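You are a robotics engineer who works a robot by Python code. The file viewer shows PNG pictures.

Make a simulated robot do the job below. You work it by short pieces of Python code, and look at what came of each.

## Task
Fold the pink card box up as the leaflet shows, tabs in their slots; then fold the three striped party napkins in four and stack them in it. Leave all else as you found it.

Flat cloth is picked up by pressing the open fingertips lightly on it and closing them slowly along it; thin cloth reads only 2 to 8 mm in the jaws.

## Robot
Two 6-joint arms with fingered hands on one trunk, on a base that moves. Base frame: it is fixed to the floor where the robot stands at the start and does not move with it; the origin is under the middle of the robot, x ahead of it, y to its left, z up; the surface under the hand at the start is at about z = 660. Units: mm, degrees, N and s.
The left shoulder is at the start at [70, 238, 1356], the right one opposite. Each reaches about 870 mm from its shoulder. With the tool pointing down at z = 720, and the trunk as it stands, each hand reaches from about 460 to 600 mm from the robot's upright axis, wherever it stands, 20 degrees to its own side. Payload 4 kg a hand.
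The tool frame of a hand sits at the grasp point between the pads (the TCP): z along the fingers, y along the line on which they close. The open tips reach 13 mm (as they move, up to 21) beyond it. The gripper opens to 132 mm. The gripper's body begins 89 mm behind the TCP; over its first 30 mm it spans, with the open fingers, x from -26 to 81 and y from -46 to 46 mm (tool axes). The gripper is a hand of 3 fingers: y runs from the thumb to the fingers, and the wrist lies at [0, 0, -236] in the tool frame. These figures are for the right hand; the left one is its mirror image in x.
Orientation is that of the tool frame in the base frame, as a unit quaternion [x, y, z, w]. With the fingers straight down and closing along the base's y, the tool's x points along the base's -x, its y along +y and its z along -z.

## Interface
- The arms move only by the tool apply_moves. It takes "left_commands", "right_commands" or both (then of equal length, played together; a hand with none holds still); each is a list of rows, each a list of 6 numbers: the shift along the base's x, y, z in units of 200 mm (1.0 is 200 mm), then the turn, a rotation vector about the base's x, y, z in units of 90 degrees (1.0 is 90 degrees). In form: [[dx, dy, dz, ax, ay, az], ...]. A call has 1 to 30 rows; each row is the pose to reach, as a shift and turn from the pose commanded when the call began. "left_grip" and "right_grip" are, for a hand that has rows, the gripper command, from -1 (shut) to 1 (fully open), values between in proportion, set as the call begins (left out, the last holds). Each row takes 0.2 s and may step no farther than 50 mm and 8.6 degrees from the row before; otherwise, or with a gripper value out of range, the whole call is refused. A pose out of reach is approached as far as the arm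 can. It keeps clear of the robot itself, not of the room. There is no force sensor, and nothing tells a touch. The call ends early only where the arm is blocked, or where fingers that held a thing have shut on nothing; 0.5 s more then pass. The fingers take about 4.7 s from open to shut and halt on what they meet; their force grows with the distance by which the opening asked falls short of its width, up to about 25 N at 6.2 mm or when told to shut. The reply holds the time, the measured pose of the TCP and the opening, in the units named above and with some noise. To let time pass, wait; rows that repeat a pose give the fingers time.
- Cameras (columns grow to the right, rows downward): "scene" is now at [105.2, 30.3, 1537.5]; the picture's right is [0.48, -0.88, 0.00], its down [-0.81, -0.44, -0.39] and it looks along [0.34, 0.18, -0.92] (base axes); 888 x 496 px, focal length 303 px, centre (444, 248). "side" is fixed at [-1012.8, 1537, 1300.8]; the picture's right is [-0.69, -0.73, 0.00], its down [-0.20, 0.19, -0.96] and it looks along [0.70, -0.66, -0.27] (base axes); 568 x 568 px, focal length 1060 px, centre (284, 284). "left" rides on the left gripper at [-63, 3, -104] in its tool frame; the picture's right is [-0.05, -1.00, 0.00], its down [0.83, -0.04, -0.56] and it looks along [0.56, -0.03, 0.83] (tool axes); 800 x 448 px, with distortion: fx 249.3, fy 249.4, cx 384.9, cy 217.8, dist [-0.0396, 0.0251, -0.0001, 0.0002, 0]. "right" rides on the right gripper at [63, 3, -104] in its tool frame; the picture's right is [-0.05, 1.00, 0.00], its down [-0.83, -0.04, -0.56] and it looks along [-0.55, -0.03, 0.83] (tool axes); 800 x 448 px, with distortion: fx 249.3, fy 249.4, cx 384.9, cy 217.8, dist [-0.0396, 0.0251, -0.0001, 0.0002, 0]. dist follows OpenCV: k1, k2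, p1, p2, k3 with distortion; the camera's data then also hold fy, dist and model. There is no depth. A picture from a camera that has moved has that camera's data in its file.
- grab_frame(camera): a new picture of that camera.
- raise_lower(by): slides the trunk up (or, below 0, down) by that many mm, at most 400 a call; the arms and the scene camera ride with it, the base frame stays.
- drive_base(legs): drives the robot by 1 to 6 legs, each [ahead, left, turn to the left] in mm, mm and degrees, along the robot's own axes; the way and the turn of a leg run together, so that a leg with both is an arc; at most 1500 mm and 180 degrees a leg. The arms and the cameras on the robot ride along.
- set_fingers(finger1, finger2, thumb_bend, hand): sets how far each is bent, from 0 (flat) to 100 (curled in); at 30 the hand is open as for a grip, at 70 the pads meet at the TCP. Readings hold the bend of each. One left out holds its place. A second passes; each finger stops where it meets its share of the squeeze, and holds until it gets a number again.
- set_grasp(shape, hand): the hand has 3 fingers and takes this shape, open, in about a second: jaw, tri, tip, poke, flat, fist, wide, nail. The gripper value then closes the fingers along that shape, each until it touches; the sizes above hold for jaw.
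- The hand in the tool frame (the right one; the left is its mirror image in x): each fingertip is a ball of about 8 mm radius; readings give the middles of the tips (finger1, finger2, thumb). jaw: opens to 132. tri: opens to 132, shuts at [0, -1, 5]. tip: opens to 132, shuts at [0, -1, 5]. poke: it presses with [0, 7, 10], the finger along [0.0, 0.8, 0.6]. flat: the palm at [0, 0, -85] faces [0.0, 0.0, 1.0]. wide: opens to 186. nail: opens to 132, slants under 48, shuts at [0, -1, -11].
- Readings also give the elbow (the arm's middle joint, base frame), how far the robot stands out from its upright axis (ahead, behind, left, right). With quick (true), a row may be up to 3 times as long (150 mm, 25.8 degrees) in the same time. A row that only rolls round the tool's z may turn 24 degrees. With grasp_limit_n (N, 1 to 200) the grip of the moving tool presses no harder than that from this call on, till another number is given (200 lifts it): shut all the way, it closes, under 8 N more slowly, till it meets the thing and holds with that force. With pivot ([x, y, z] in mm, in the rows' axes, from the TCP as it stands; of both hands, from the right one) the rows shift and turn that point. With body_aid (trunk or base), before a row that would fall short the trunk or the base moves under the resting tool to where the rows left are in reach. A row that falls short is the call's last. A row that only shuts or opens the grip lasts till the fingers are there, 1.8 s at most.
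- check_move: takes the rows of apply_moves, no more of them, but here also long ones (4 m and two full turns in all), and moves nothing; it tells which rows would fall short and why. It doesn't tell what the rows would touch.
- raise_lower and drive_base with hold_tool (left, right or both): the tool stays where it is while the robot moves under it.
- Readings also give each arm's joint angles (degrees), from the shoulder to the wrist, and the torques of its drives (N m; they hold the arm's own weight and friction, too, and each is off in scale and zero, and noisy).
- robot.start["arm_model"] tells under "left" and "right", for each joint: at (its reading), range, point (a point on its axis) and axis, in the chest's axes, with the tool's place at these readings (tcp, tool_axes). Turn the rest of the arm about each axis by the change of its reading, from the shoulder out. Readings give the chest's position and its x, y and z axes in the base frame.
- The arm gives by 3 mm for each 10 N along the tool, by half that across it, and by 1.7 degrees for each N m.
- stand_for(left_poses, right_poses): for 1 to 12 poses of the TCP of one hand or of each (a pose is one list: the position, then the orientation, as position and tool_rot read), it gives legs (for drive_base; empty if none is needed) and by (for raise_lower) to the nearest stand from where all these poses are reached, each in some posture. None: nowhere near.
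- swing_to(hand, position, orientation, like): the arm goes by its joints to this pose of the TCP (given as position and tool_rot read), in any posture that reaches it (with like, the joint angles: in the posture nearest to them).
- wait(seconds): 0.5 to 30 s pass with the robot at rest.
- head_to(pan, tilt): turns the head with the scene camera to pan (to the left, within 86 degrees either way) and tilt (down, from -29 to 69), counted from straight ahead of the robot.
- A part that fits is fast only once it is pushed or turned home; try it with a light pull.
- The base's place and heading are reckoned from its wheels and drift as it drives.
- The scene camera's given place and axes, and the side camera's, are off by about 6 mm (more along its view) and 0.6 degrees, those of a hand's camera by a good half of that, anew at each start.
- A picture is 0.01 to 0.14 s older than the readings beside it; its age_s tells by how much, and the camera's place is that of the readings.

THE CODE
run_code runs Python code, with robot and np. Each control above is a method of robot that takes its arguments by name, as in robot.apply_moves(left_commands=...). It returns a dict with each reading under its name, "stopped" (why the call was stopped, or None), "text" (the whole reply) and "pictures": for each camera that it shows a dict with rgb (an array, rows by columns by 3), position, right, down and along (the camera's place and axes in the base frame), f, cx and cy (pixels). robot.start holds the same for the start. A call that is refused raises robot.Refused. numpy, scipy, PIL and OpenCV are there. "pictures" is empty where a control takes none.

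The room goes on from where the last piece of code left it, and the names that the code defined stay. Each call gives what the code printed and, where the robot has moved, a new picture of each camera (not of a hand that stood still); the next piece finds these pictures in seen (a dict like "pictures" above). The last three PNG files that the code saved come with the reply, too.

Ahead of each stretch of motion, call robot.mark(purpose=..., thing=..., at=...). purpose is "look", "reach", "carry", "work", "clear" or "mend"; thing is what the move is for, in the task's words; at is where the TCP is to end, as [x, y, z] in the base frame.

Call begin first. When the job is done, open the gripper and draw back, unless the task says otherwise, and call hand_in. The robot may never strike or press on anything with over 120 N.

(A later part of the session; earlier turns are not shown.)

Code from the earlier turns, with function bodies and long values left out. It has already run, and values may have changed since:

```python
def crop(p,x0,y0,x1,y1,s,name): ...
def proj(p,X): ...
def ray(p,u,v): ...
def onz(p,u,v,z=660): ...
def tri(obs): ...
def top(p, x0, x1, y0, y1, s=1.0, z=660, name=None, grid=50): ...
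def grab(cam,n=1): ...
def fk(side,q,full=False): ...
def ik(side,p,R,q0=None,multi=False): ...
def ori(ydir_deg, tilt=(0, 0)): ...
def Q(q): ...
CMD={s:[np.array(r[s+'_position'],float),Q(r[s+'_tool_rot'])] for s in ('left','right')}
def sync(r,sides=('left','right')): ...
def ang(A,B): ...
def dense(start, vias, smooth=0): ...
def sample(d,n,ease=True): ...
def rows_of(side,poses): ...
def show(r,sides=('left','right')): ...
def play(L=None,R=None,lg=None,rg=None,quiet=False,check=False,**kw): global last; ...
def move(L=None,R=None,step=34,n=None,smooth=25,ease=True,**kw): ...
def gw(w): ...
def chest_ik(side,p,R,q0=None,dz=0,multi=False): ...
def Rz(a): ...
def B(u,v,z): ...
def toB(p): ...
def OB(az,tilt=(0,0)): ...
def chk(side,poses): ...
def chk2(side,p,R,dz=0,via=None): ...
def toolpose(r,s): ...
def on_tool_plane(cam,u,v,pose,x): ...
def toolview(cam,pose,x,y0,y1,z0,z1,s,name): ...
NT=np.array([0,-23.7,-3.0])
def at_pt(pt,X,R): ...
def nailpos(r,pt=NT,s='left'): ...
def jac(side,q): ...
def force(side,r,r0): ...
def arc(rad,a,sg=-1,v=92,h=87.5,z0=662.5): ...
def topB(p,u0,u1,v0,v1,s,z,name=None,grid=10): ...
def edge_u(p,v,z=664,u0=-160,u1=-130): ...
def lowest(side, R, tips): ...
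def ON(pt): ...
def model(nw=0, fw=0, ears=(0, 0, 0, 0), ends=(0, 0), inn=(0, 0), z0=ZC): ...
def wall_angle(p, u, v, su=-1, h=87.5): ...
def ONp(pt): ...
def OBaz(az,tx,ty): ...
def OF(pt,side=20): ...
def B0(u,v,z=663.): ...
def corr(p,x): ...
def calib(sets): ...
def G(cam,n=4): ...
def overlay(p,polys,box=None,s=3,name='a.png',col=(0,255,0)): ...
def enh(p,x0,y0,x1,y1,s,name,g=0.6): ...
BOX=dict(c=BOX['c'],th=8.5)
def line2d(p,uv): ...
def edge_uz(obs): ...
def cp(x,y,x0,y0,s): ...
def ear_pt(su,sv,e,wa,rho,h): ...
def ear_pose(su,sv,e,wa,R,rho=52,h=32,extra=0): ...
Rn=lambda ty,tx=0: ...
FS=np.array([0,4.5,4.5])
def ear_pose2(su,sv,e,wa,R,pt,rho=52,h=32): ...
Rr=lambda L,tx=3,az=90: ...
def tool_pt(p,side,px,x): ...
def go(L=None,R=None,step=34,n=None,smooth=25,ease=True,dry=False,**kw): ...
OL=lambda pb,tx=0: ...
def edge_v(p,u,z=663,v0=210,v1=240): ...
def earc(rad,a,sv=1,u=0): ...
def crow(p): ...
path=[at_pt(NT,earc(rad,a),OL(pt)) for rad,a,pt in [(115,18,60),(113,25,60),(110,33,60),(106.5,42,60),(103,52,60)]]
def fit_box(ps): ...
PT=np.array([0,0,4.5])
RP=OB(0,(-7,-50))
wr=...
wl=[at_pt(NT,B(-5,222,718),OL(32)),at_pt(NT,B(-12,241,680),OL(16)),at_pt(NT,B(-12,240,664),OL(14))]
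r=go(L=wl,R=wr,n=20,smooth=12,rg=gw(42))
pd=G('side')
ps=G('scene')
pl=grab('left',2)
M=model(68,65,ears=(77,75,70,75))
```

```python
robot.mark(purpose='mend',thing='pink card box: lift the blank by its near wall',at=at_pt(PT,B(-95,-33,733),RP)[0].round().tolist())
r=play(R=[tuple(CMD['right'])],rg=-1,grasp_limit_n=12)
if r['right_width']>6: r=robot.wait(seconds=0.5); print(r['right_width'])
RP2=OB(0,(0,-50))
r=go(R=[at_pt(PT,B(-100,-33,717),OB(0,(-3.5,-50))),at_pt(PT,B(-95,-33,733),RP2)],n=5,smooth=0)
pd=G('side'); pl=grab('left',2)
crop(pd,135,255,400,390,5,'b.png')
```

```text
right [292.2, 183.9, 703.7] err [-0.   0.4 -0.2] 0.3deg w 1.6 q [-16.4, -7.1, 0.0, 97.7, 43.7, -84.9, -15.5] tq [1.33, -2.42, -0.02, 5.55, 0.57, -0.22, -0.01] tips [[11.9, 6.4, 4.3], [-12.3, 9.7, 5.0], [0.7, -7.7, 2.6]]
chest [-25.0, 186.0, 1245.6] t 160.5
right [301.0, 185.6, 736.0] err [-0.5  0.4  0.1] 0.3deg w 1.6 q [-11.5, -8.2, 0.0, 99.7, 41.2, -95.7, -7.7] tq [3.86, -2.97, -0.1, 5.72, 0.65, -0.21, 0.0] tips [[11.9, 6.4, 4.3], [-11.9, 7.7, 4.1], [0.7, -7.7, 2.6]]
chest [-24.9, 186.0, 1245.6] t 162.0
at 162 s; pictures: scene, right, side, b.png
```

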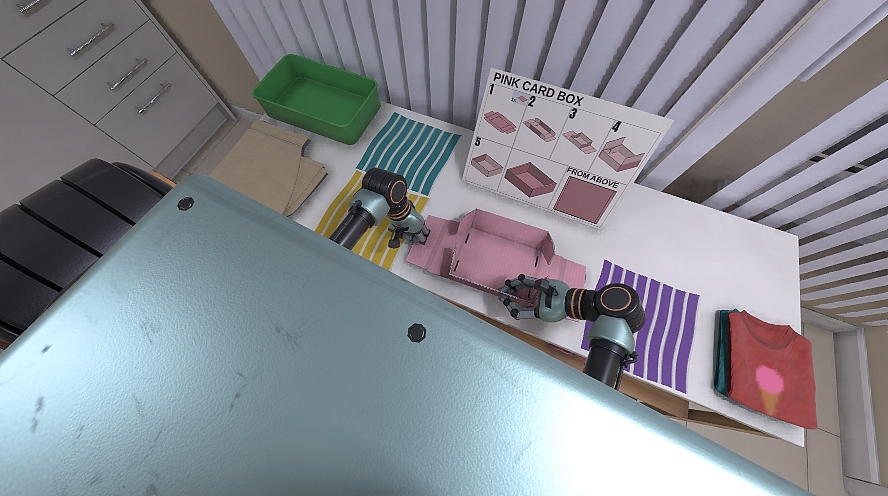

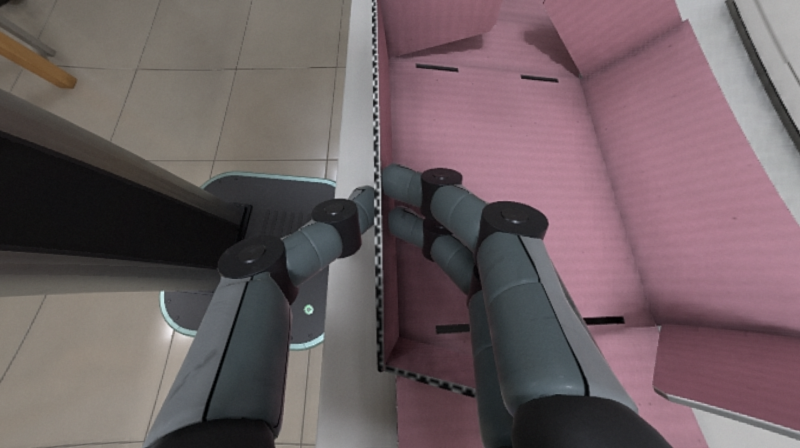

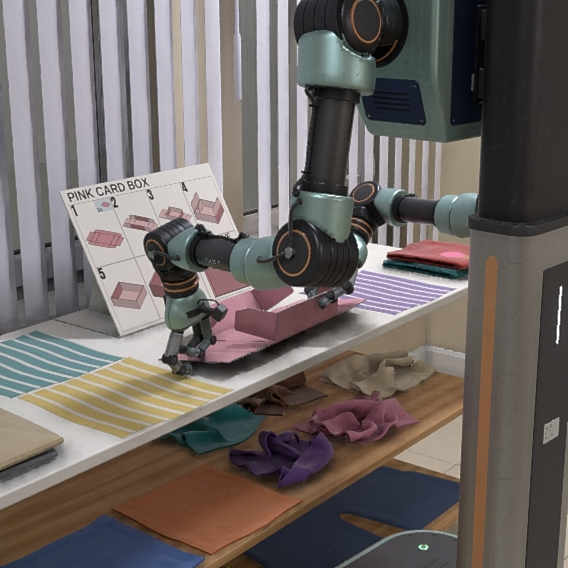

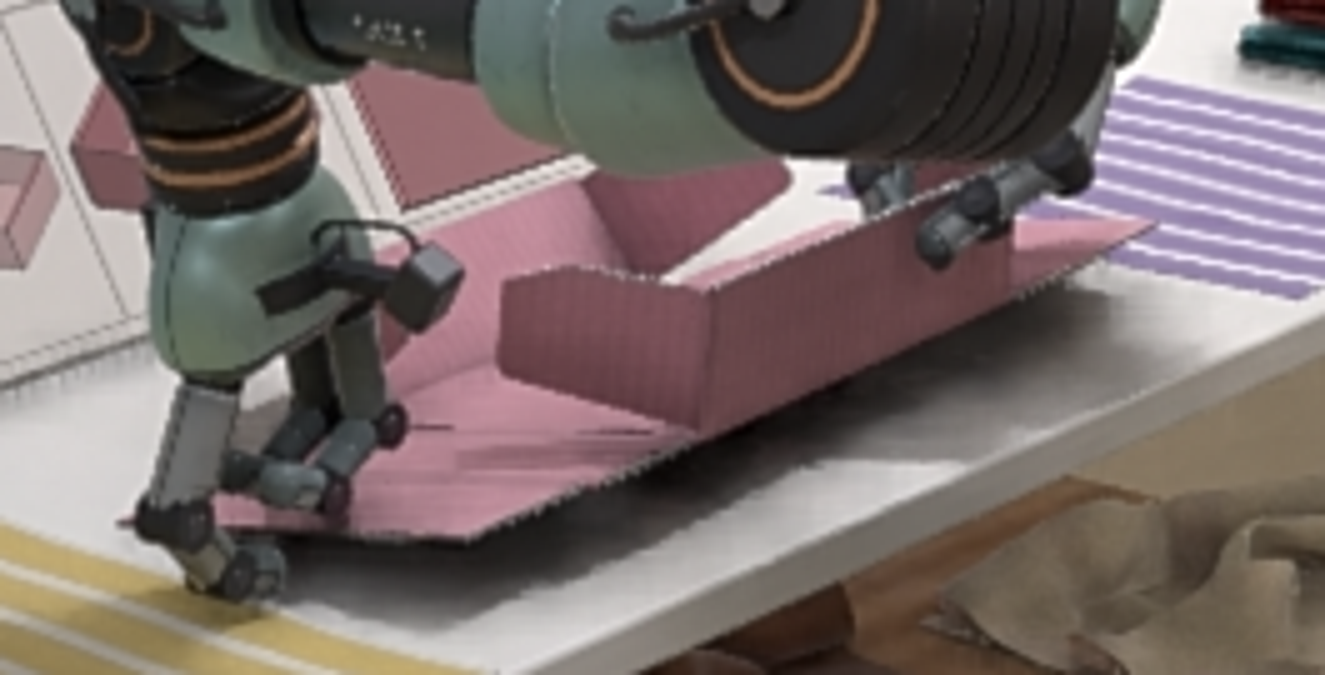

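```python
wl=[at_pt(NT,B(-22,230,662.3),OL(13)),at_pt(NT,B(-22,215,662.3),OL(13)),at_pt(NT,B(-14,203,662.5),OL(13))]
robot.mark(purpose='mend',thing='pink card box: thumb under the left end flap',at=wl[-1][0].round().tolist())
r=go(L=wl,n=7,smooth=4); print(nailpos(r))
pd=G('side'); crop(pd,135,255,400,390,5,'b.png')
```

```text
left [340.7, 412.8, 664.8] err [ 0.   0.5 -0.1] 0.4deg w 20.0 q [-8.3, 4.8, 0.0, 98.3, 17.9, -87.9, -81.4] tq [5.48, 1.57, 0.55, 4.22, 0.33, -0.01, -0.02] tips [[-12.7, -22.3, -44.0], [11.7, -20.8, -44.5], [-0.9, -29.0, -11.7]]
chest [-24.7, 185.7, 1245.6] t 163.8
[-14.  203.5 662.2]
at 164 s; pictures: scene, left, side, b.png
```

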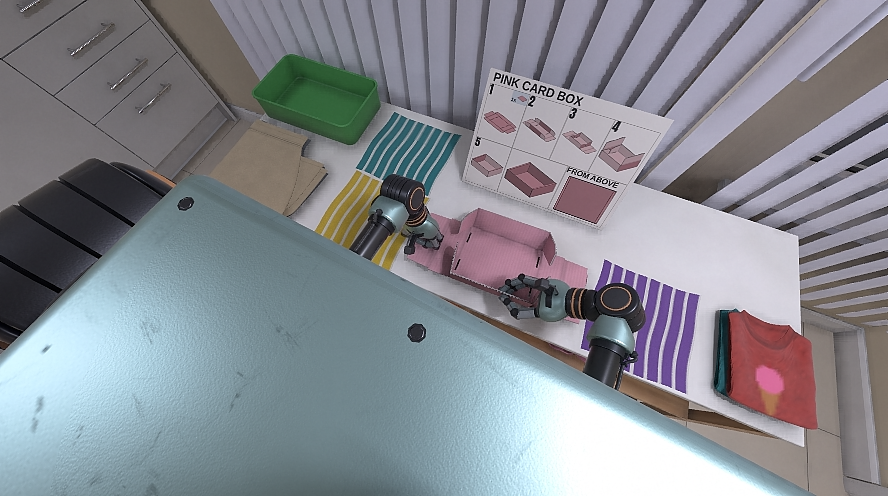

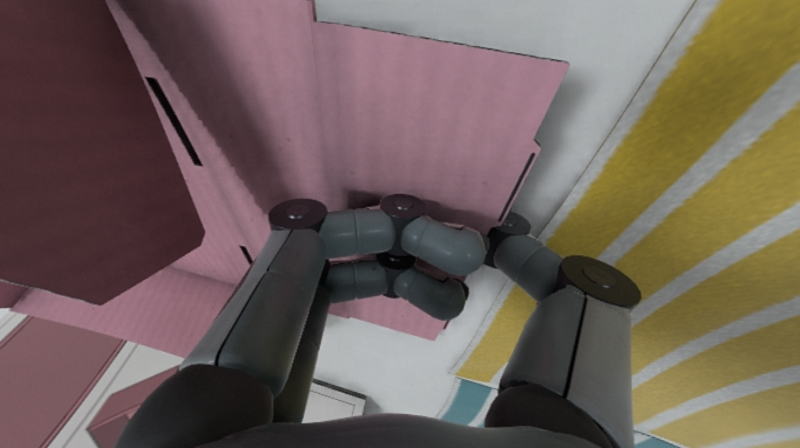

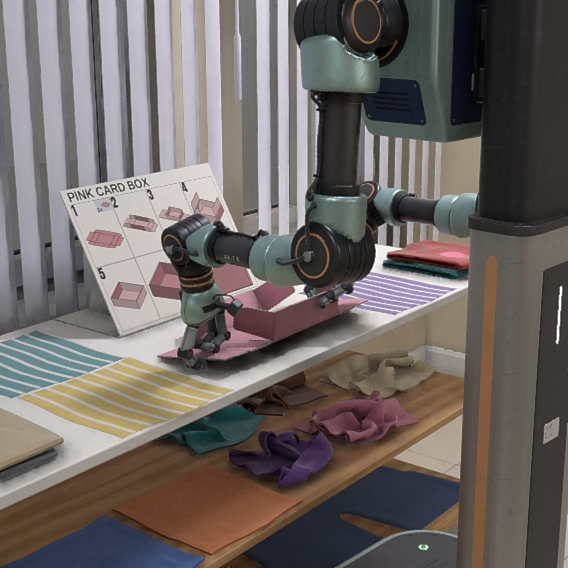

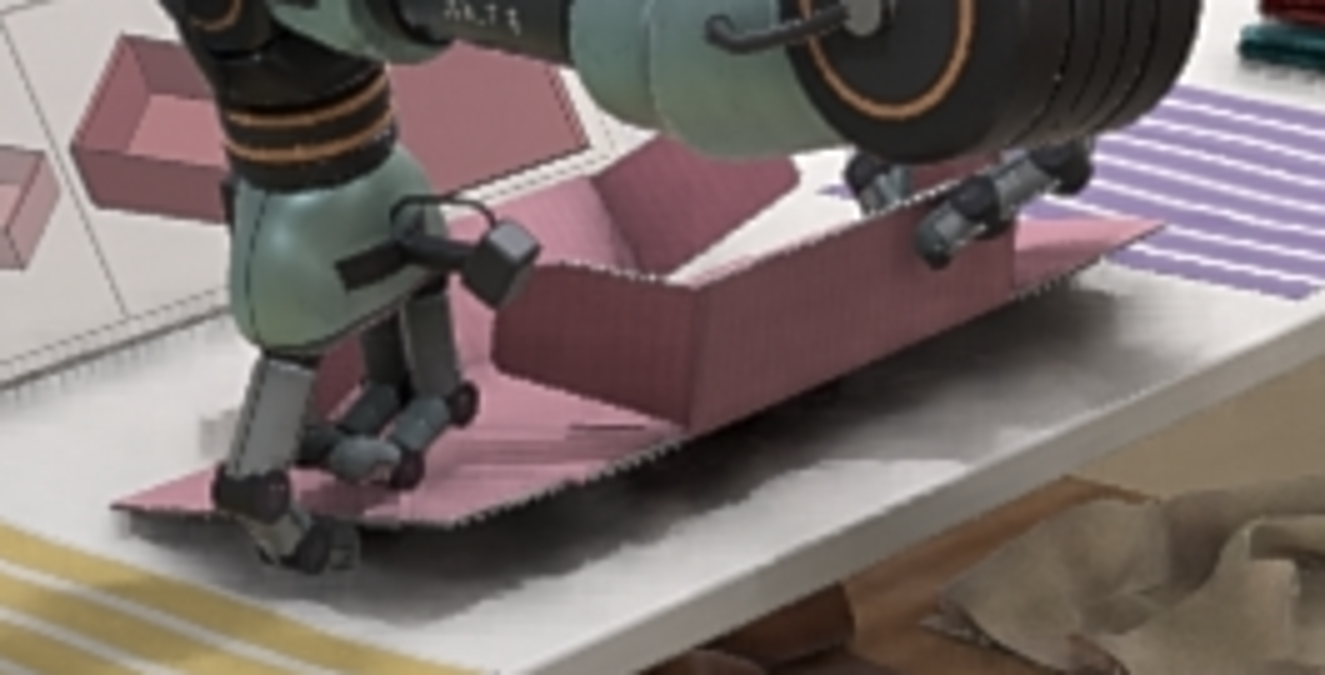

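```python
t=at_pt(PT,B(-102,-33,707),RP)
robot.mark(purpose='mend',thing='pink card box: set the blank down',at=t[0].round().tolist())
r=go(R=[t],n=4,smooth=0,quiet=True)
r=play(R=[t]*2,rg=gw(24),grasp_limit_n=200,quiet=True)
wr=[at_pt(PT,B(-108,-35,738),RP),at_pt(PT,B(-92,-40,758),OB(14,(-5,-50))),at_pt(FS,B(-8,-58,752),Rr(43,4,84))]
robot.mark(purpose='reach',thing='pink card box: hold the base down',at=wr[-1][0].round().tolist())
r=go(R=wr,n=15,smooth=12)
pd=G('side'); ps=G('scene'); pr=grab('right',2)
M=model(72,63,ears=(77,75,70,75))
overlay(ps,M,(400,180,610,350),6,'a.png'); overlay(pd,M,(135,255,400,390),5,'b.png'); overlay(pr,M,None,1.6,'c.png')
```

```text
right [391.8, 174.8, 752.4] err [-0.1  0.7  0.1] 0.2deg w 23.8 q [6.5, -7.7, 0.0, 87.5, 35.3, -101.5, -85.7] tq [7.24, -2.64, -0.12, 6.32, 0.6, -0.04, 0.04] tips [[11.6, 19.4, 4.8], [-11.4, 20.4, 5.0], [0.0, -20.9, 4.4]]
chest [-24.3, 185.9, 1245.6] t 170.1
at 170 s; pictures: scene, right, side, a.png, b.png, c.png
```

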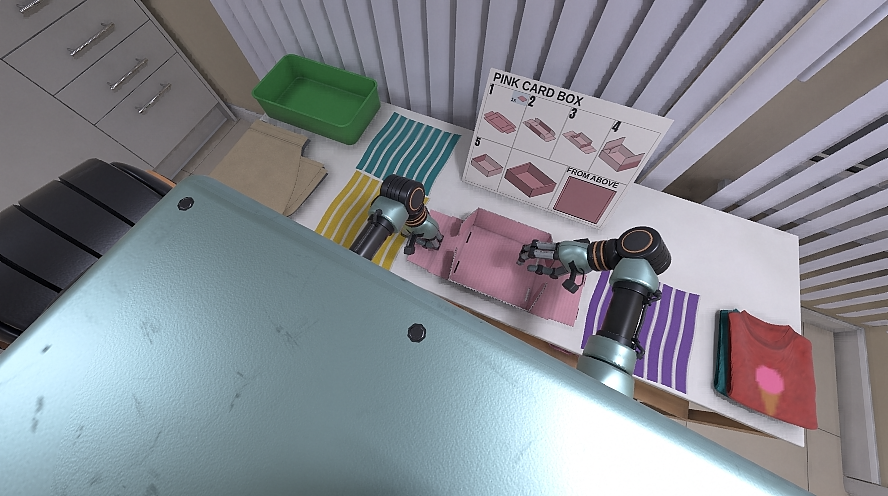

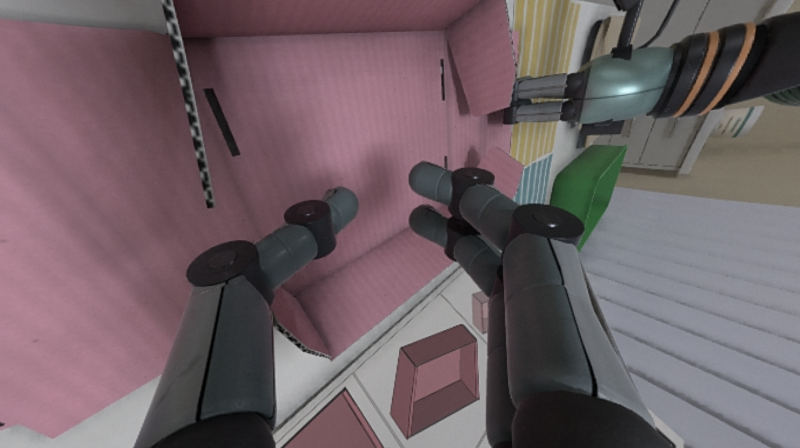

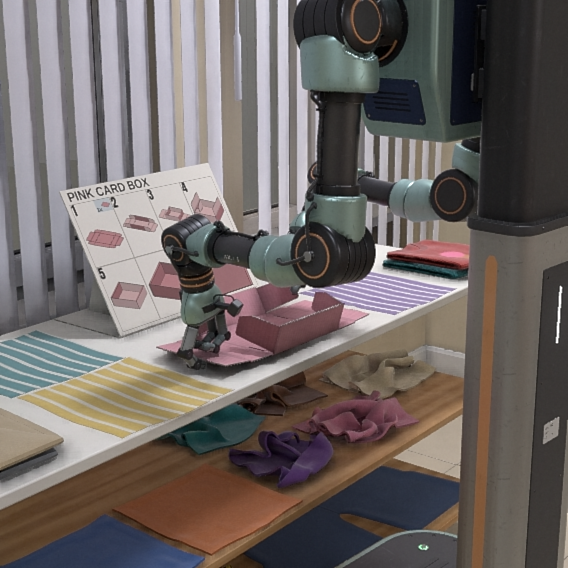

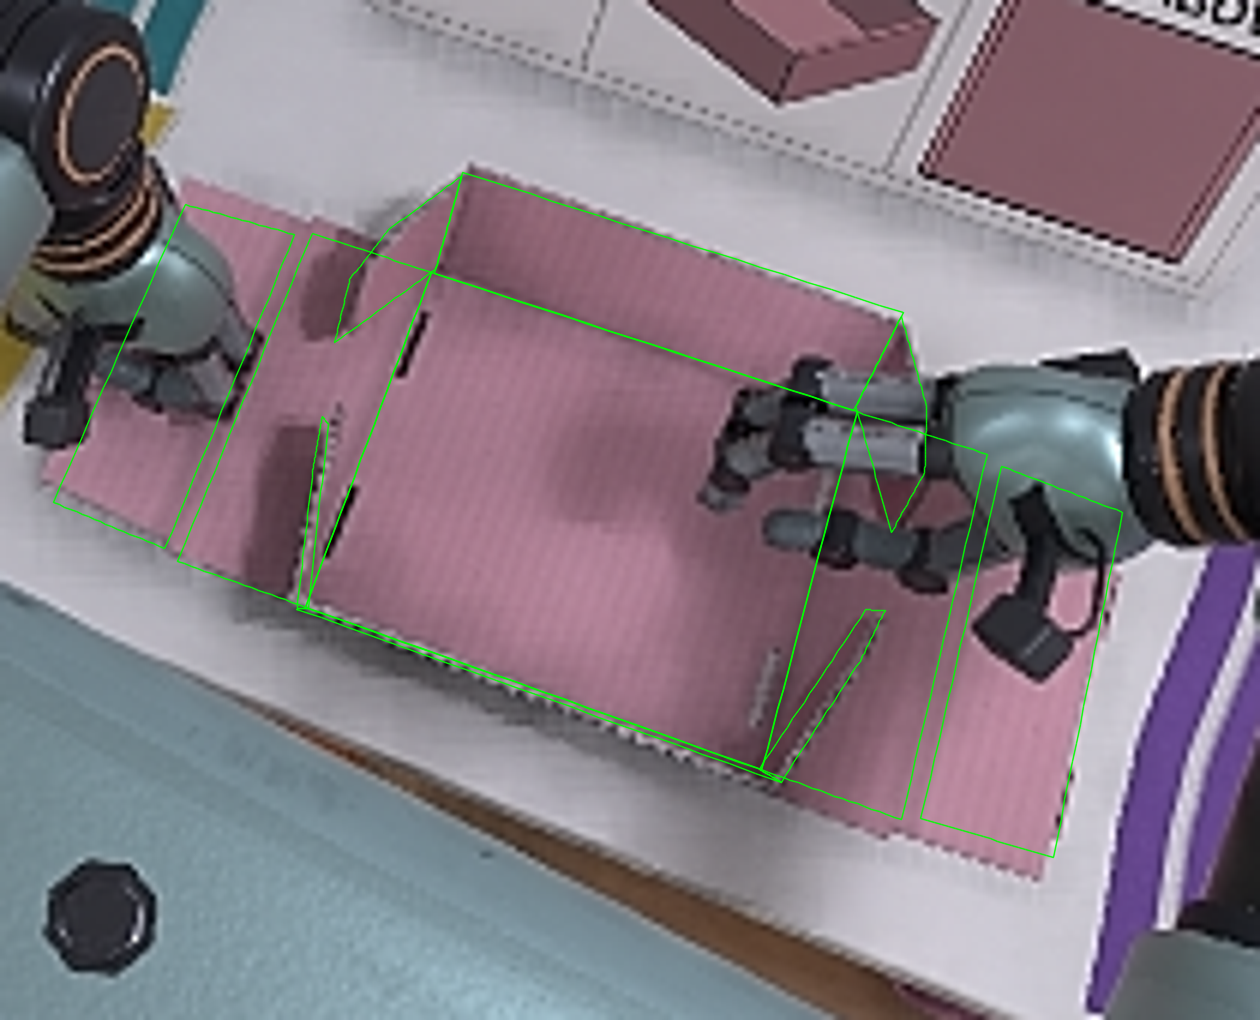

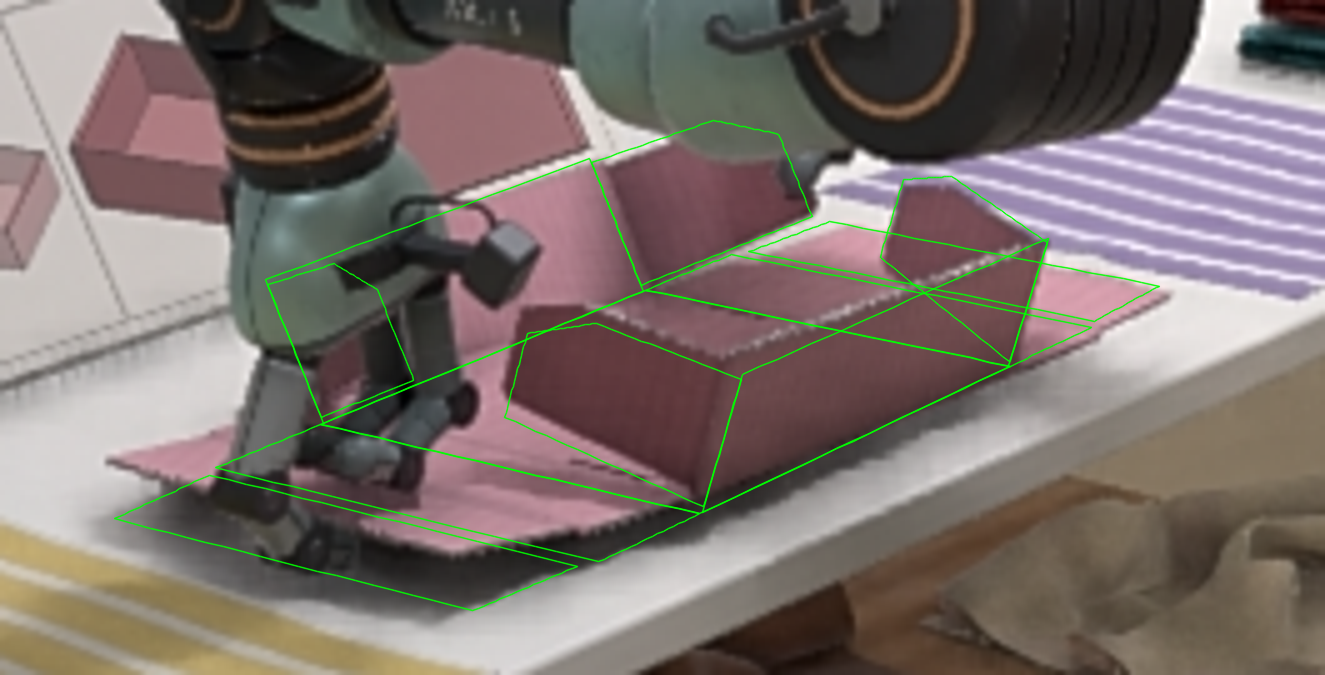

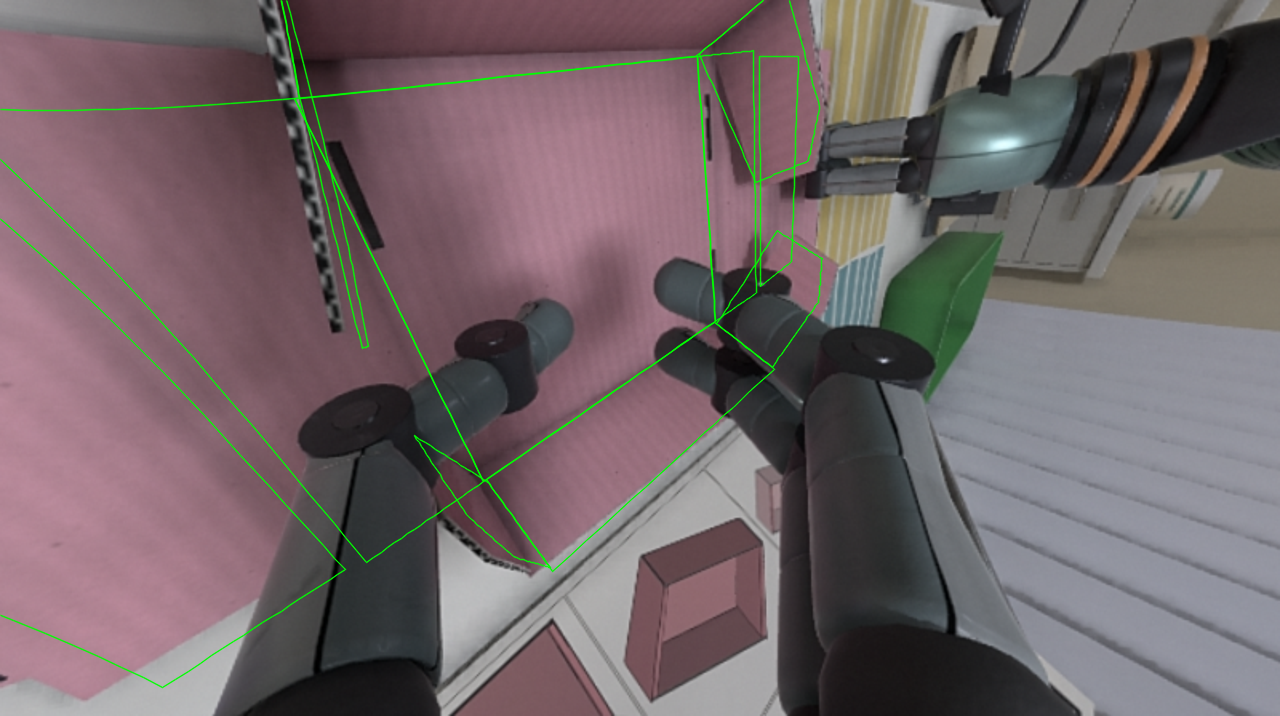

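```python
c1=B(-4.7,0,0)[:2]; BOX['c']=c1; BOX['th']=9.4
RH2=Rr(37.5,8)
wr=[at_pt(FS,B(2,-58,720),Rr(41,7)),at_pt(FS,B(2,-60,690),Rr(38,8)),at_pt(FS,B(2,-60,661.5),RH2)]
robot.mark(purpose='work',thing='pink card box: hold the base down',at=wr[-1][0].round().tolist())
r=go(R=wr,n=8,smooth=8,rg=-1); print(nailpos(r))
pd=G('side'); ps=G('scene'); pr=grab('right',2); pl=grab('left',2)
M=model(74,63,ears=(78,74,70,75),ends=(7,0),inn=(7,0))
overlay(ps,M,(400,180,610,350),6,'a.png'); overlay(pl,M,None,1.6,'b.png'); overlay(pr,M,None,1.6,'c.png')
```

```text
right [397.0, 171.7, 672.5] err [ 0.4 -1.2 10.2] 1.4deg w 0.0 q [11.6, -7.5, 0.0, 68.0, 30.2, -90.9, -97.3] tq [2.96, 0.39, -0.02, 0.51, -2.43, 2.5, 0.07] tips [[12.5, 5.7, 4.3], [-12.2, 5.6, 2.3], [0.0, 1.2, -0.2]]
chest [-28.3, 185.1, 1246.1] t 172.2
[-16.  203.3 662.4]
at 172 s; pictures: scene, right, side, a.png, b.png, c.png
```

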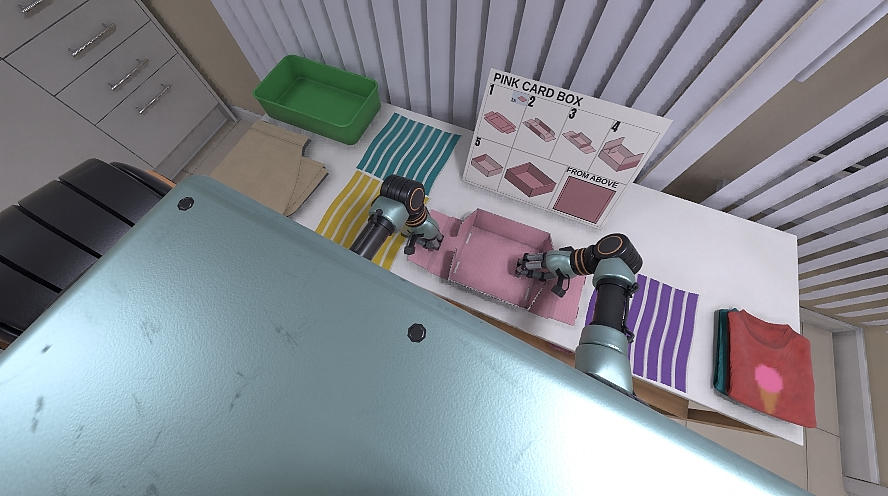

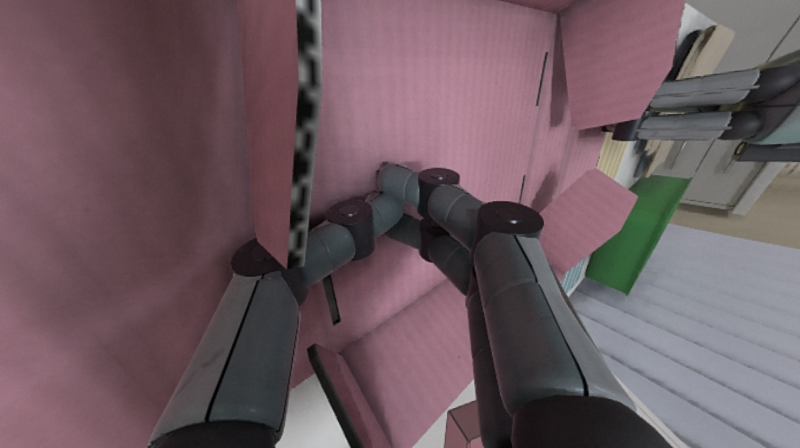

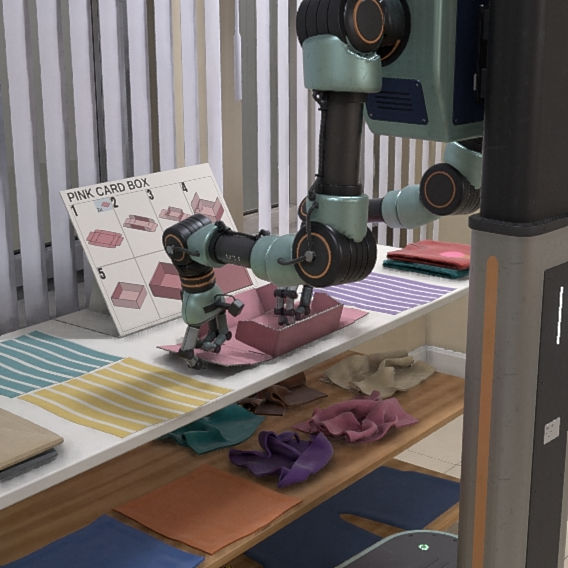

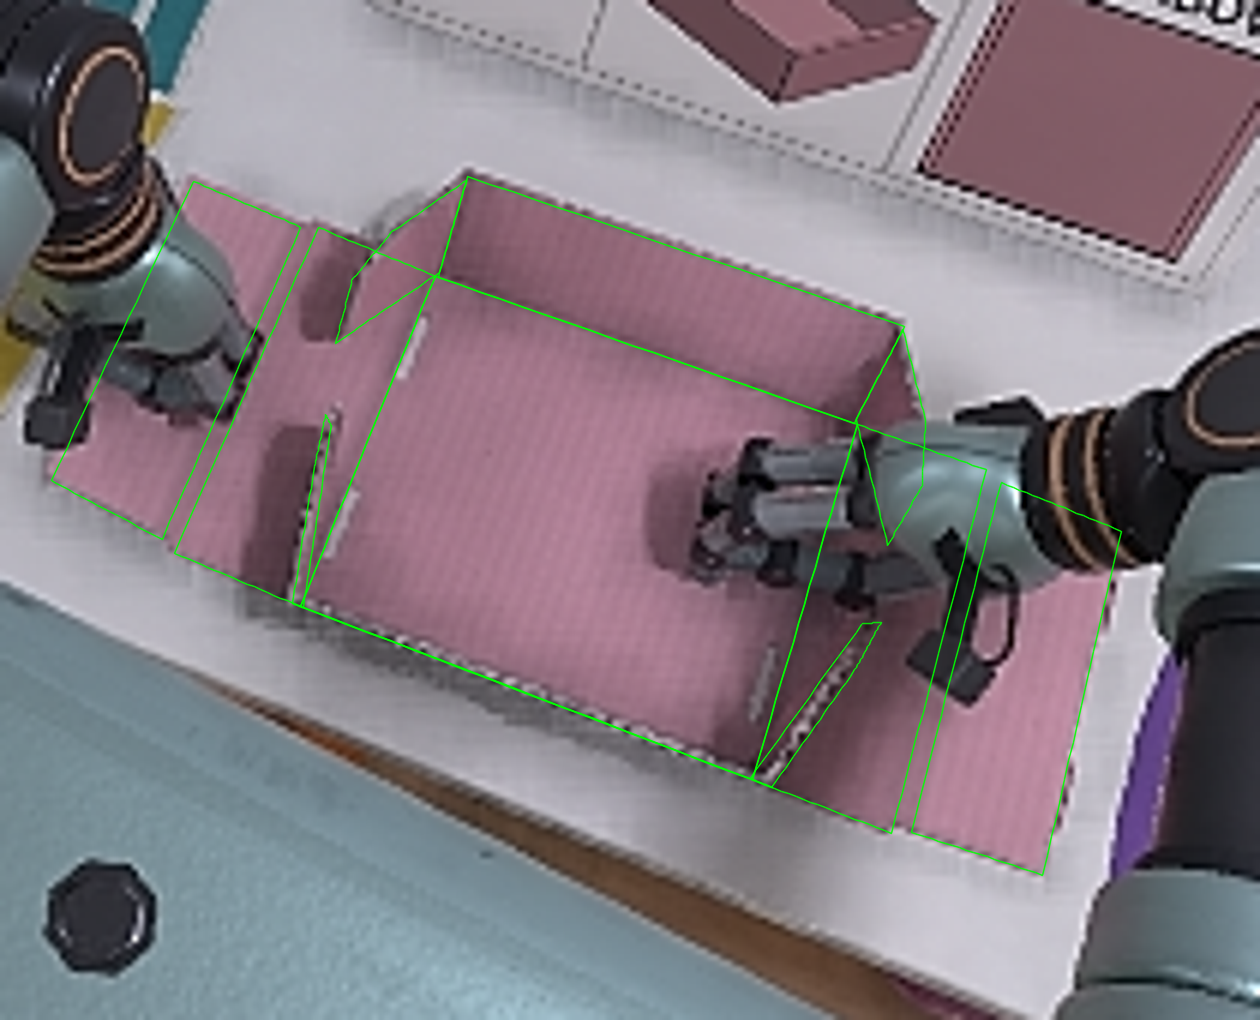

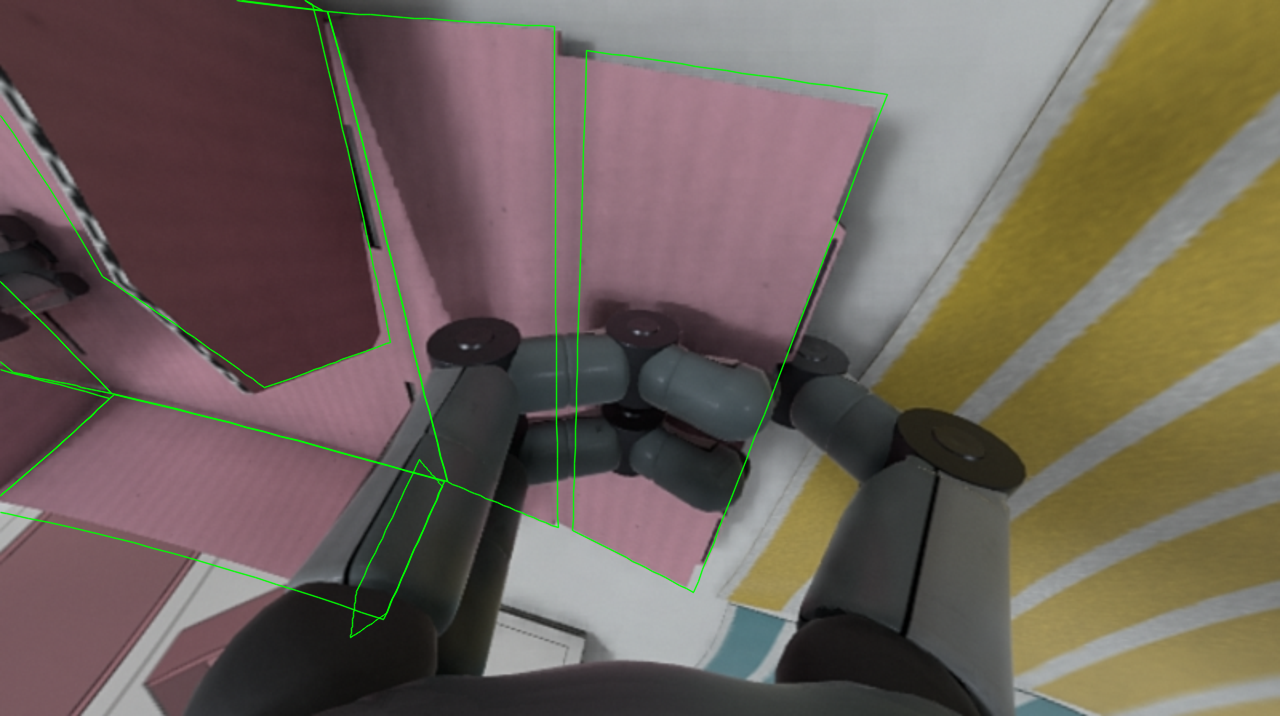

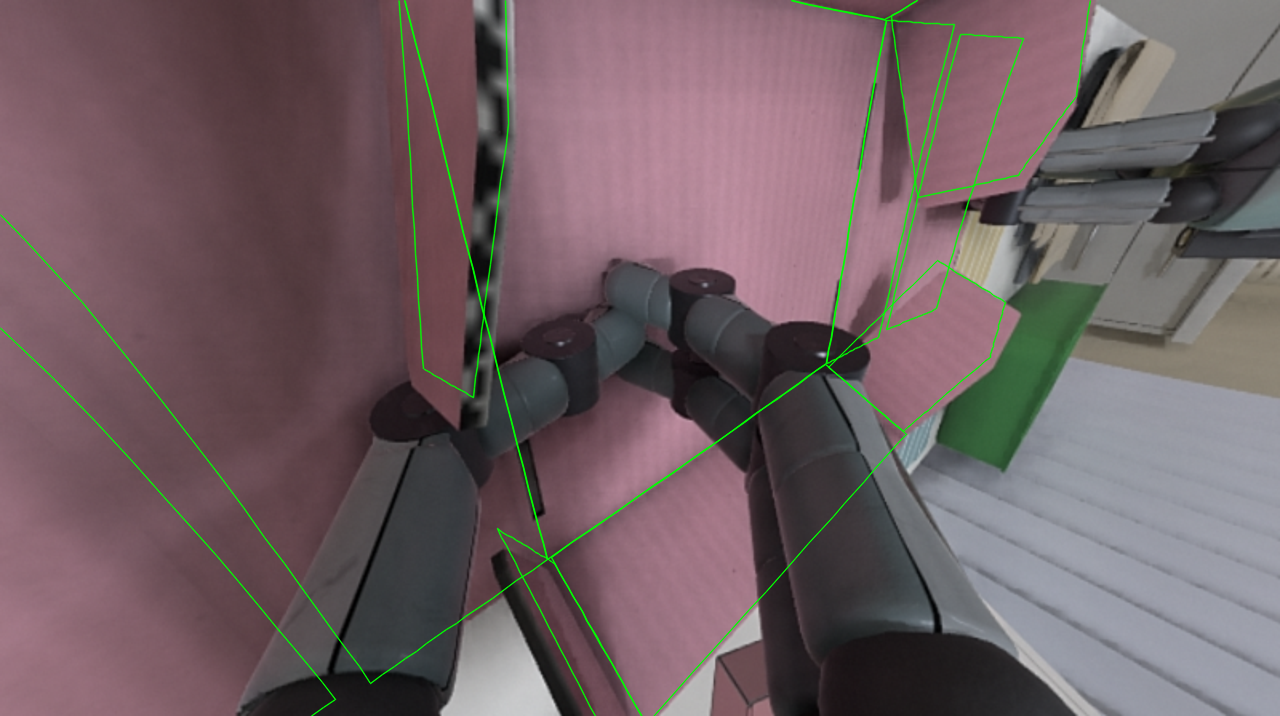

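```python
path=[at_pt(NT,earc(rad,a,u=-15),OL(pt)) for rad,a,pt in [(100,10,17),(100,20,21),(99.5,32,25),(99,45,27),(98.5,58,29),(98,70,30),(96.5,82,30),(95,92,30)]]
robot.mark(purpose='work',thing='pink card box: left end wall up',at=path[-1][0].round().tolist())
r=go(L=path,n=14,smooth=3); print(nailpos(r))
ps=G('scene'); pd=G('side'); pr=grab('right',2); pl=grab('left',2)
M=model(74,63,ears=(88,74,88,75),ends=(82,0),inn=(30,0))
overlay(ps,M,(400,180,610,350),6,'a.png'); overlay(pd,M,(135,255,400,390),5,'b.png'); overlay(pr,M,(400,0,800,330),3,'c.png')
```

```text
left [353.9, 312.4, 768.9] err [-2.1  0.8  2.2] 0.4deg w 20.0 q [-7.1, -3.0, 0.0, 111.4, 27.1, -99.5, -78.0] tq [6.05, -1.45, 0.46, 3.46, 0.32, -0.02, 0.01] tips [[-11.9, -22.3, -43.9], [11.7, -20.8, -44.5], [-1.2, -30.2, -11.7]]
chest [-28.3, 185.0, 1245.8] t 175.5
[-17.1 100.3 759.7]
at 176 s; pictures: scene, left, side, a.png, b.png, c.png
```

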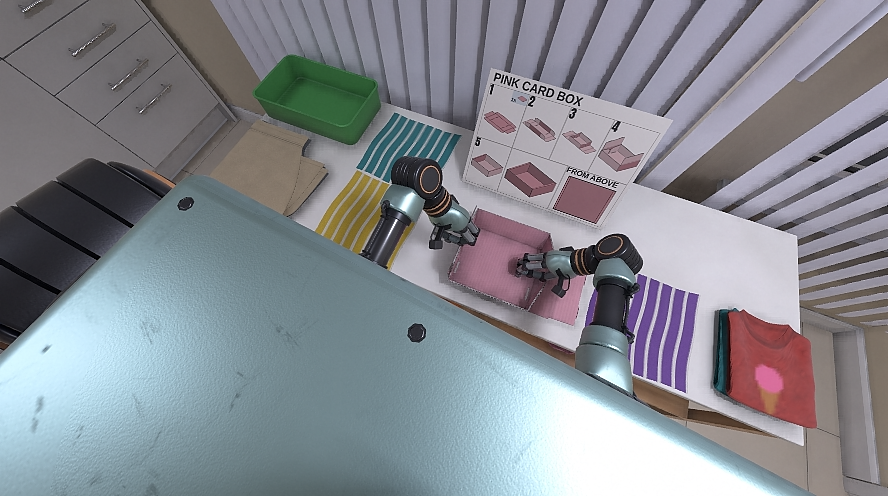

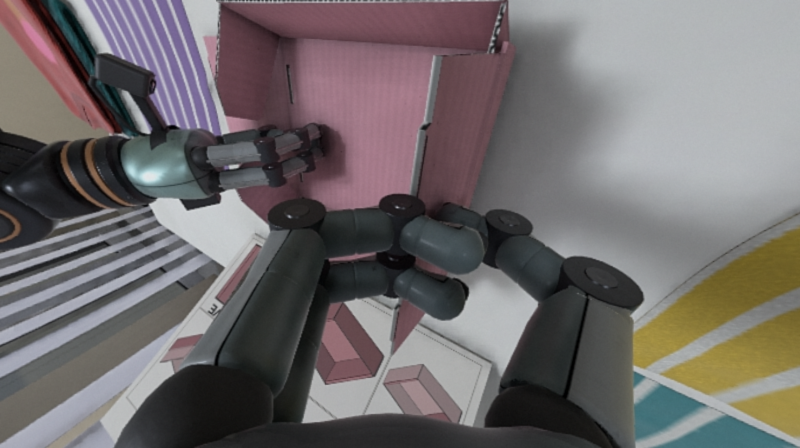

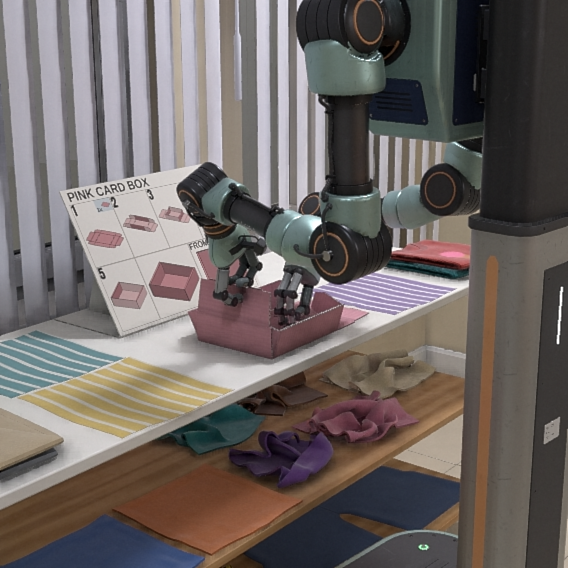

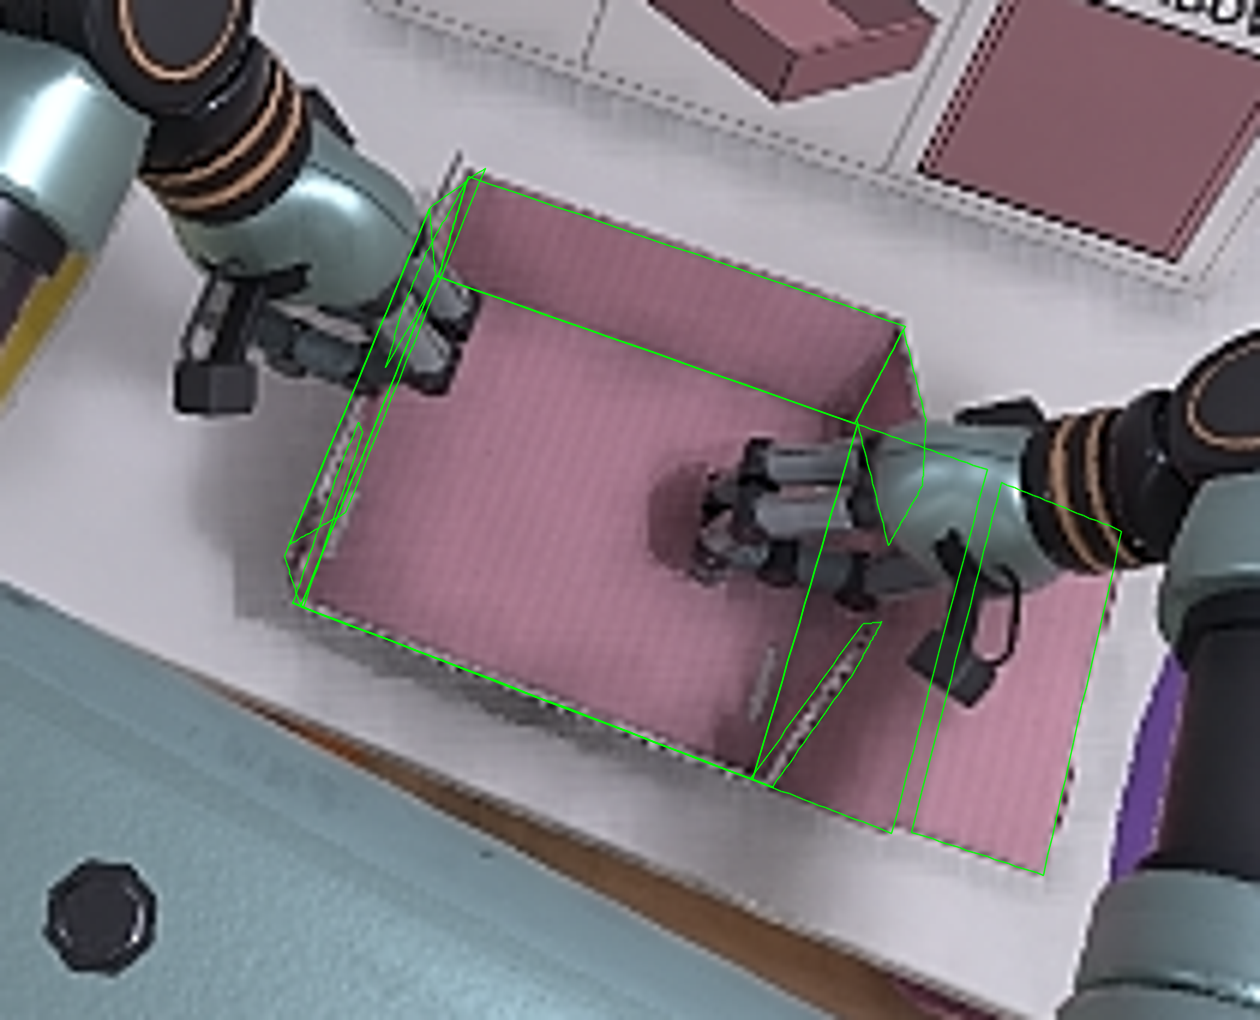

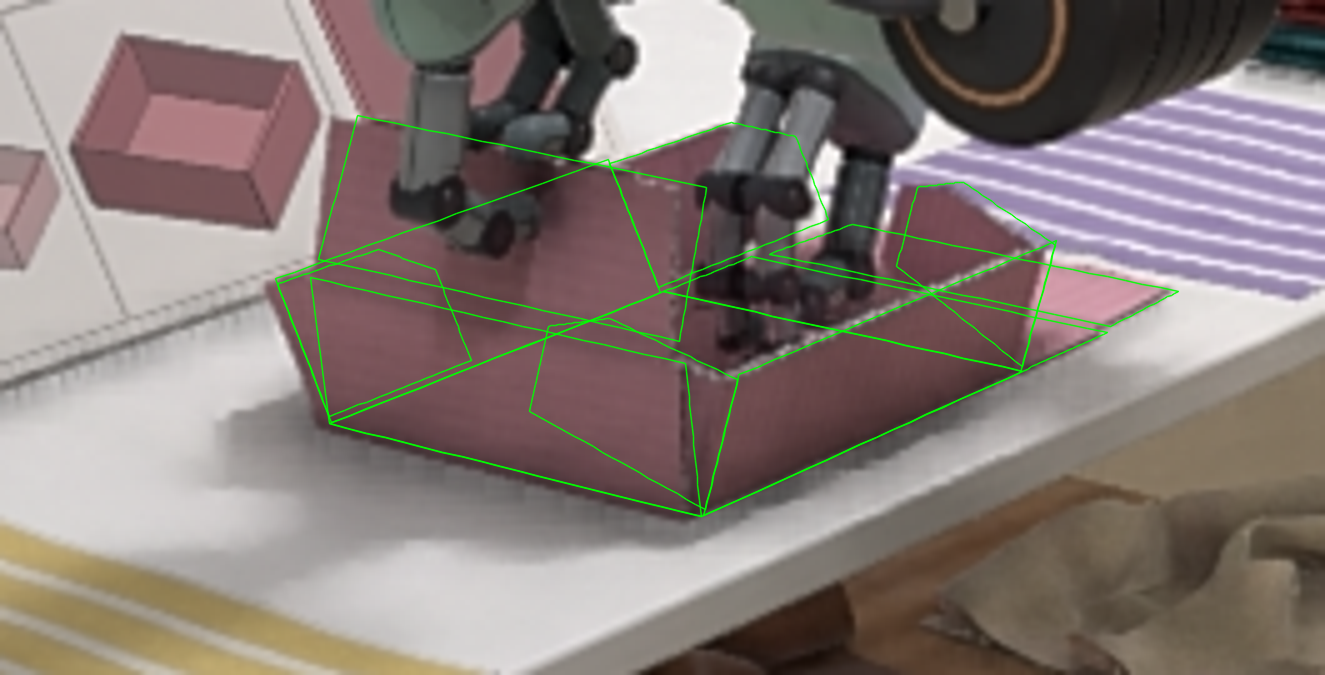

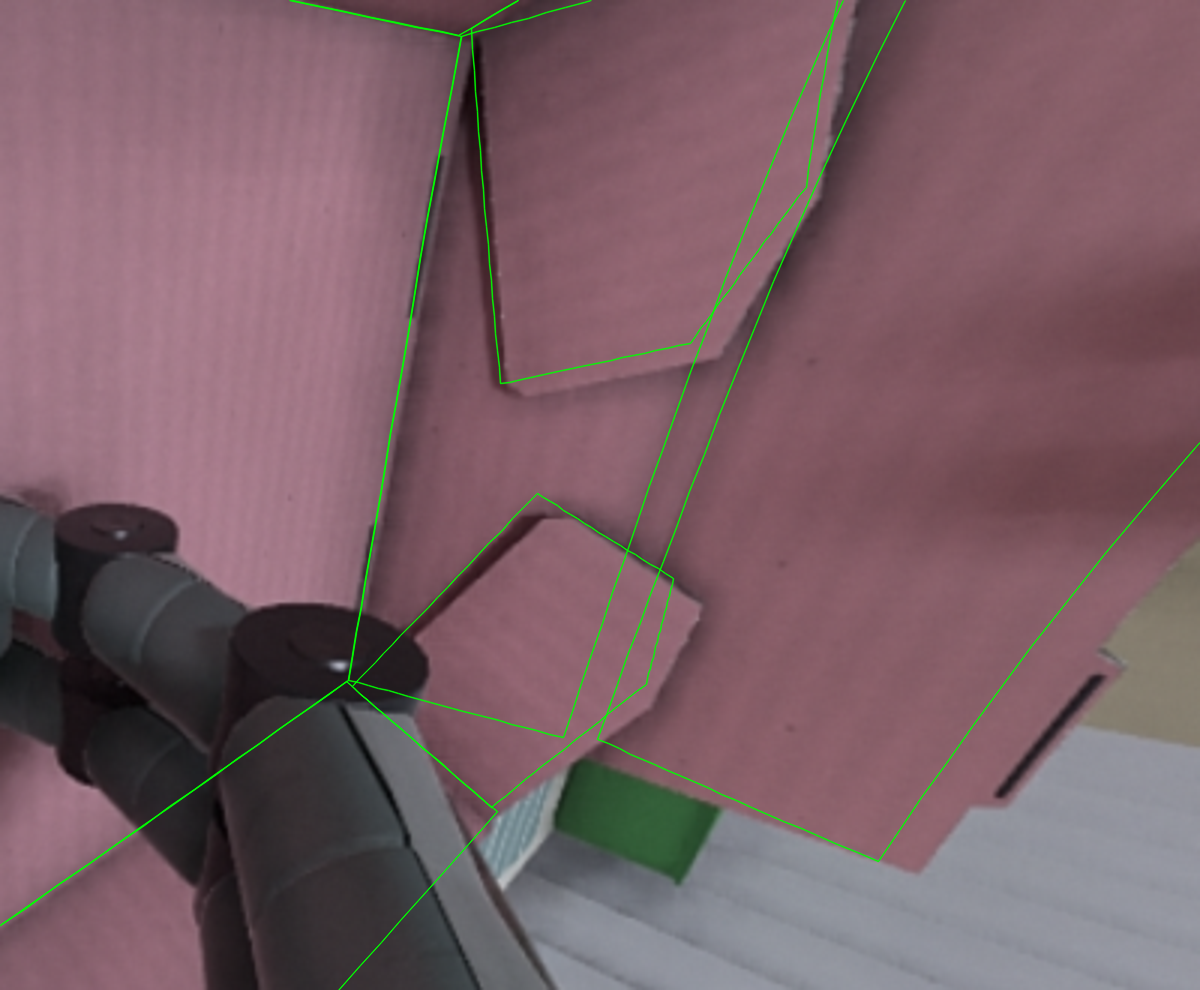

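```python
def exz(x,z,sv=1,u=-15): return B(u,sv*(102.5-x),662.5+z)
path=[at_pt(NT,exz(x,z),OL(pt,tx)) for x,z,pt,tx in [(14,97,30,3),(28,98,30,8),(42,93,30,12)]]
go(L=path,n=8,smooth=4,dry=True)
for x,z,pt,tx in [(48,80,30,14),(48,66,29,16),(48,66,26,22),(42,55,25,22)]:
    p,R=at_pt(NT,exz(x,z),OL(pt,tx)); print(x,z,pt,tx,chk2('left',p,R,via=path[-1]))
robot.mark(purpose='work',thing='pink card box: left inner wall over',at=path[-1][0].round().tolist())
r=go(L=path,n=8,smooth=4); print(nailpos(r))
ps=G('scene'); pd=G('side'); pr=grab('right',2); pl=grab('left',2)
M=model(74,63,ears=(100,74,100,75),ends=(95,0),inn=(45,0))
overlay(ps,M,(400,180,610,350),6,'a.png'); overlay(pd,M,(135,255,400,390),5,'b.png'); overlay(pl,M,None,1.6,'c.png')
```

```text
in reach, 8 rows
48 80 30 14 0 [   4.   -9.    0.   94.   24. -107.  -77.] OK
48 66 29 16 0 [   5.   -9.    0.   90.   23. -107.  -77.] OK
48 66 26 22 0 [  10.  -10.    0.   84.   21. -111.  -76.] OK
42 55 25 22 0 [  10.   -9.    0.   82.   20. -109.  -77.] OK
left [360.8, 274.6, 766.1] err [-2.2  1.   1.4] 0.5deg w 20.2 q [1.8, -8.8, 0.0, 100.0, 24.0, -108.6, -75.7] tq [8.83, -3.6, 0.49, 3.54, 0.76, -0.06, 0.01] tips [[-11.9, -22.3, -43.9], [11.7, -20.8, -44.5], [-0.1, -31.6, -11.2]]
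chest [-28.1, 185.2, 1245.7] t 177.7
[-17.2  61.8 756.8]
at 178 s; pictures: scene, left, side, a.png, b.png, c.png
```

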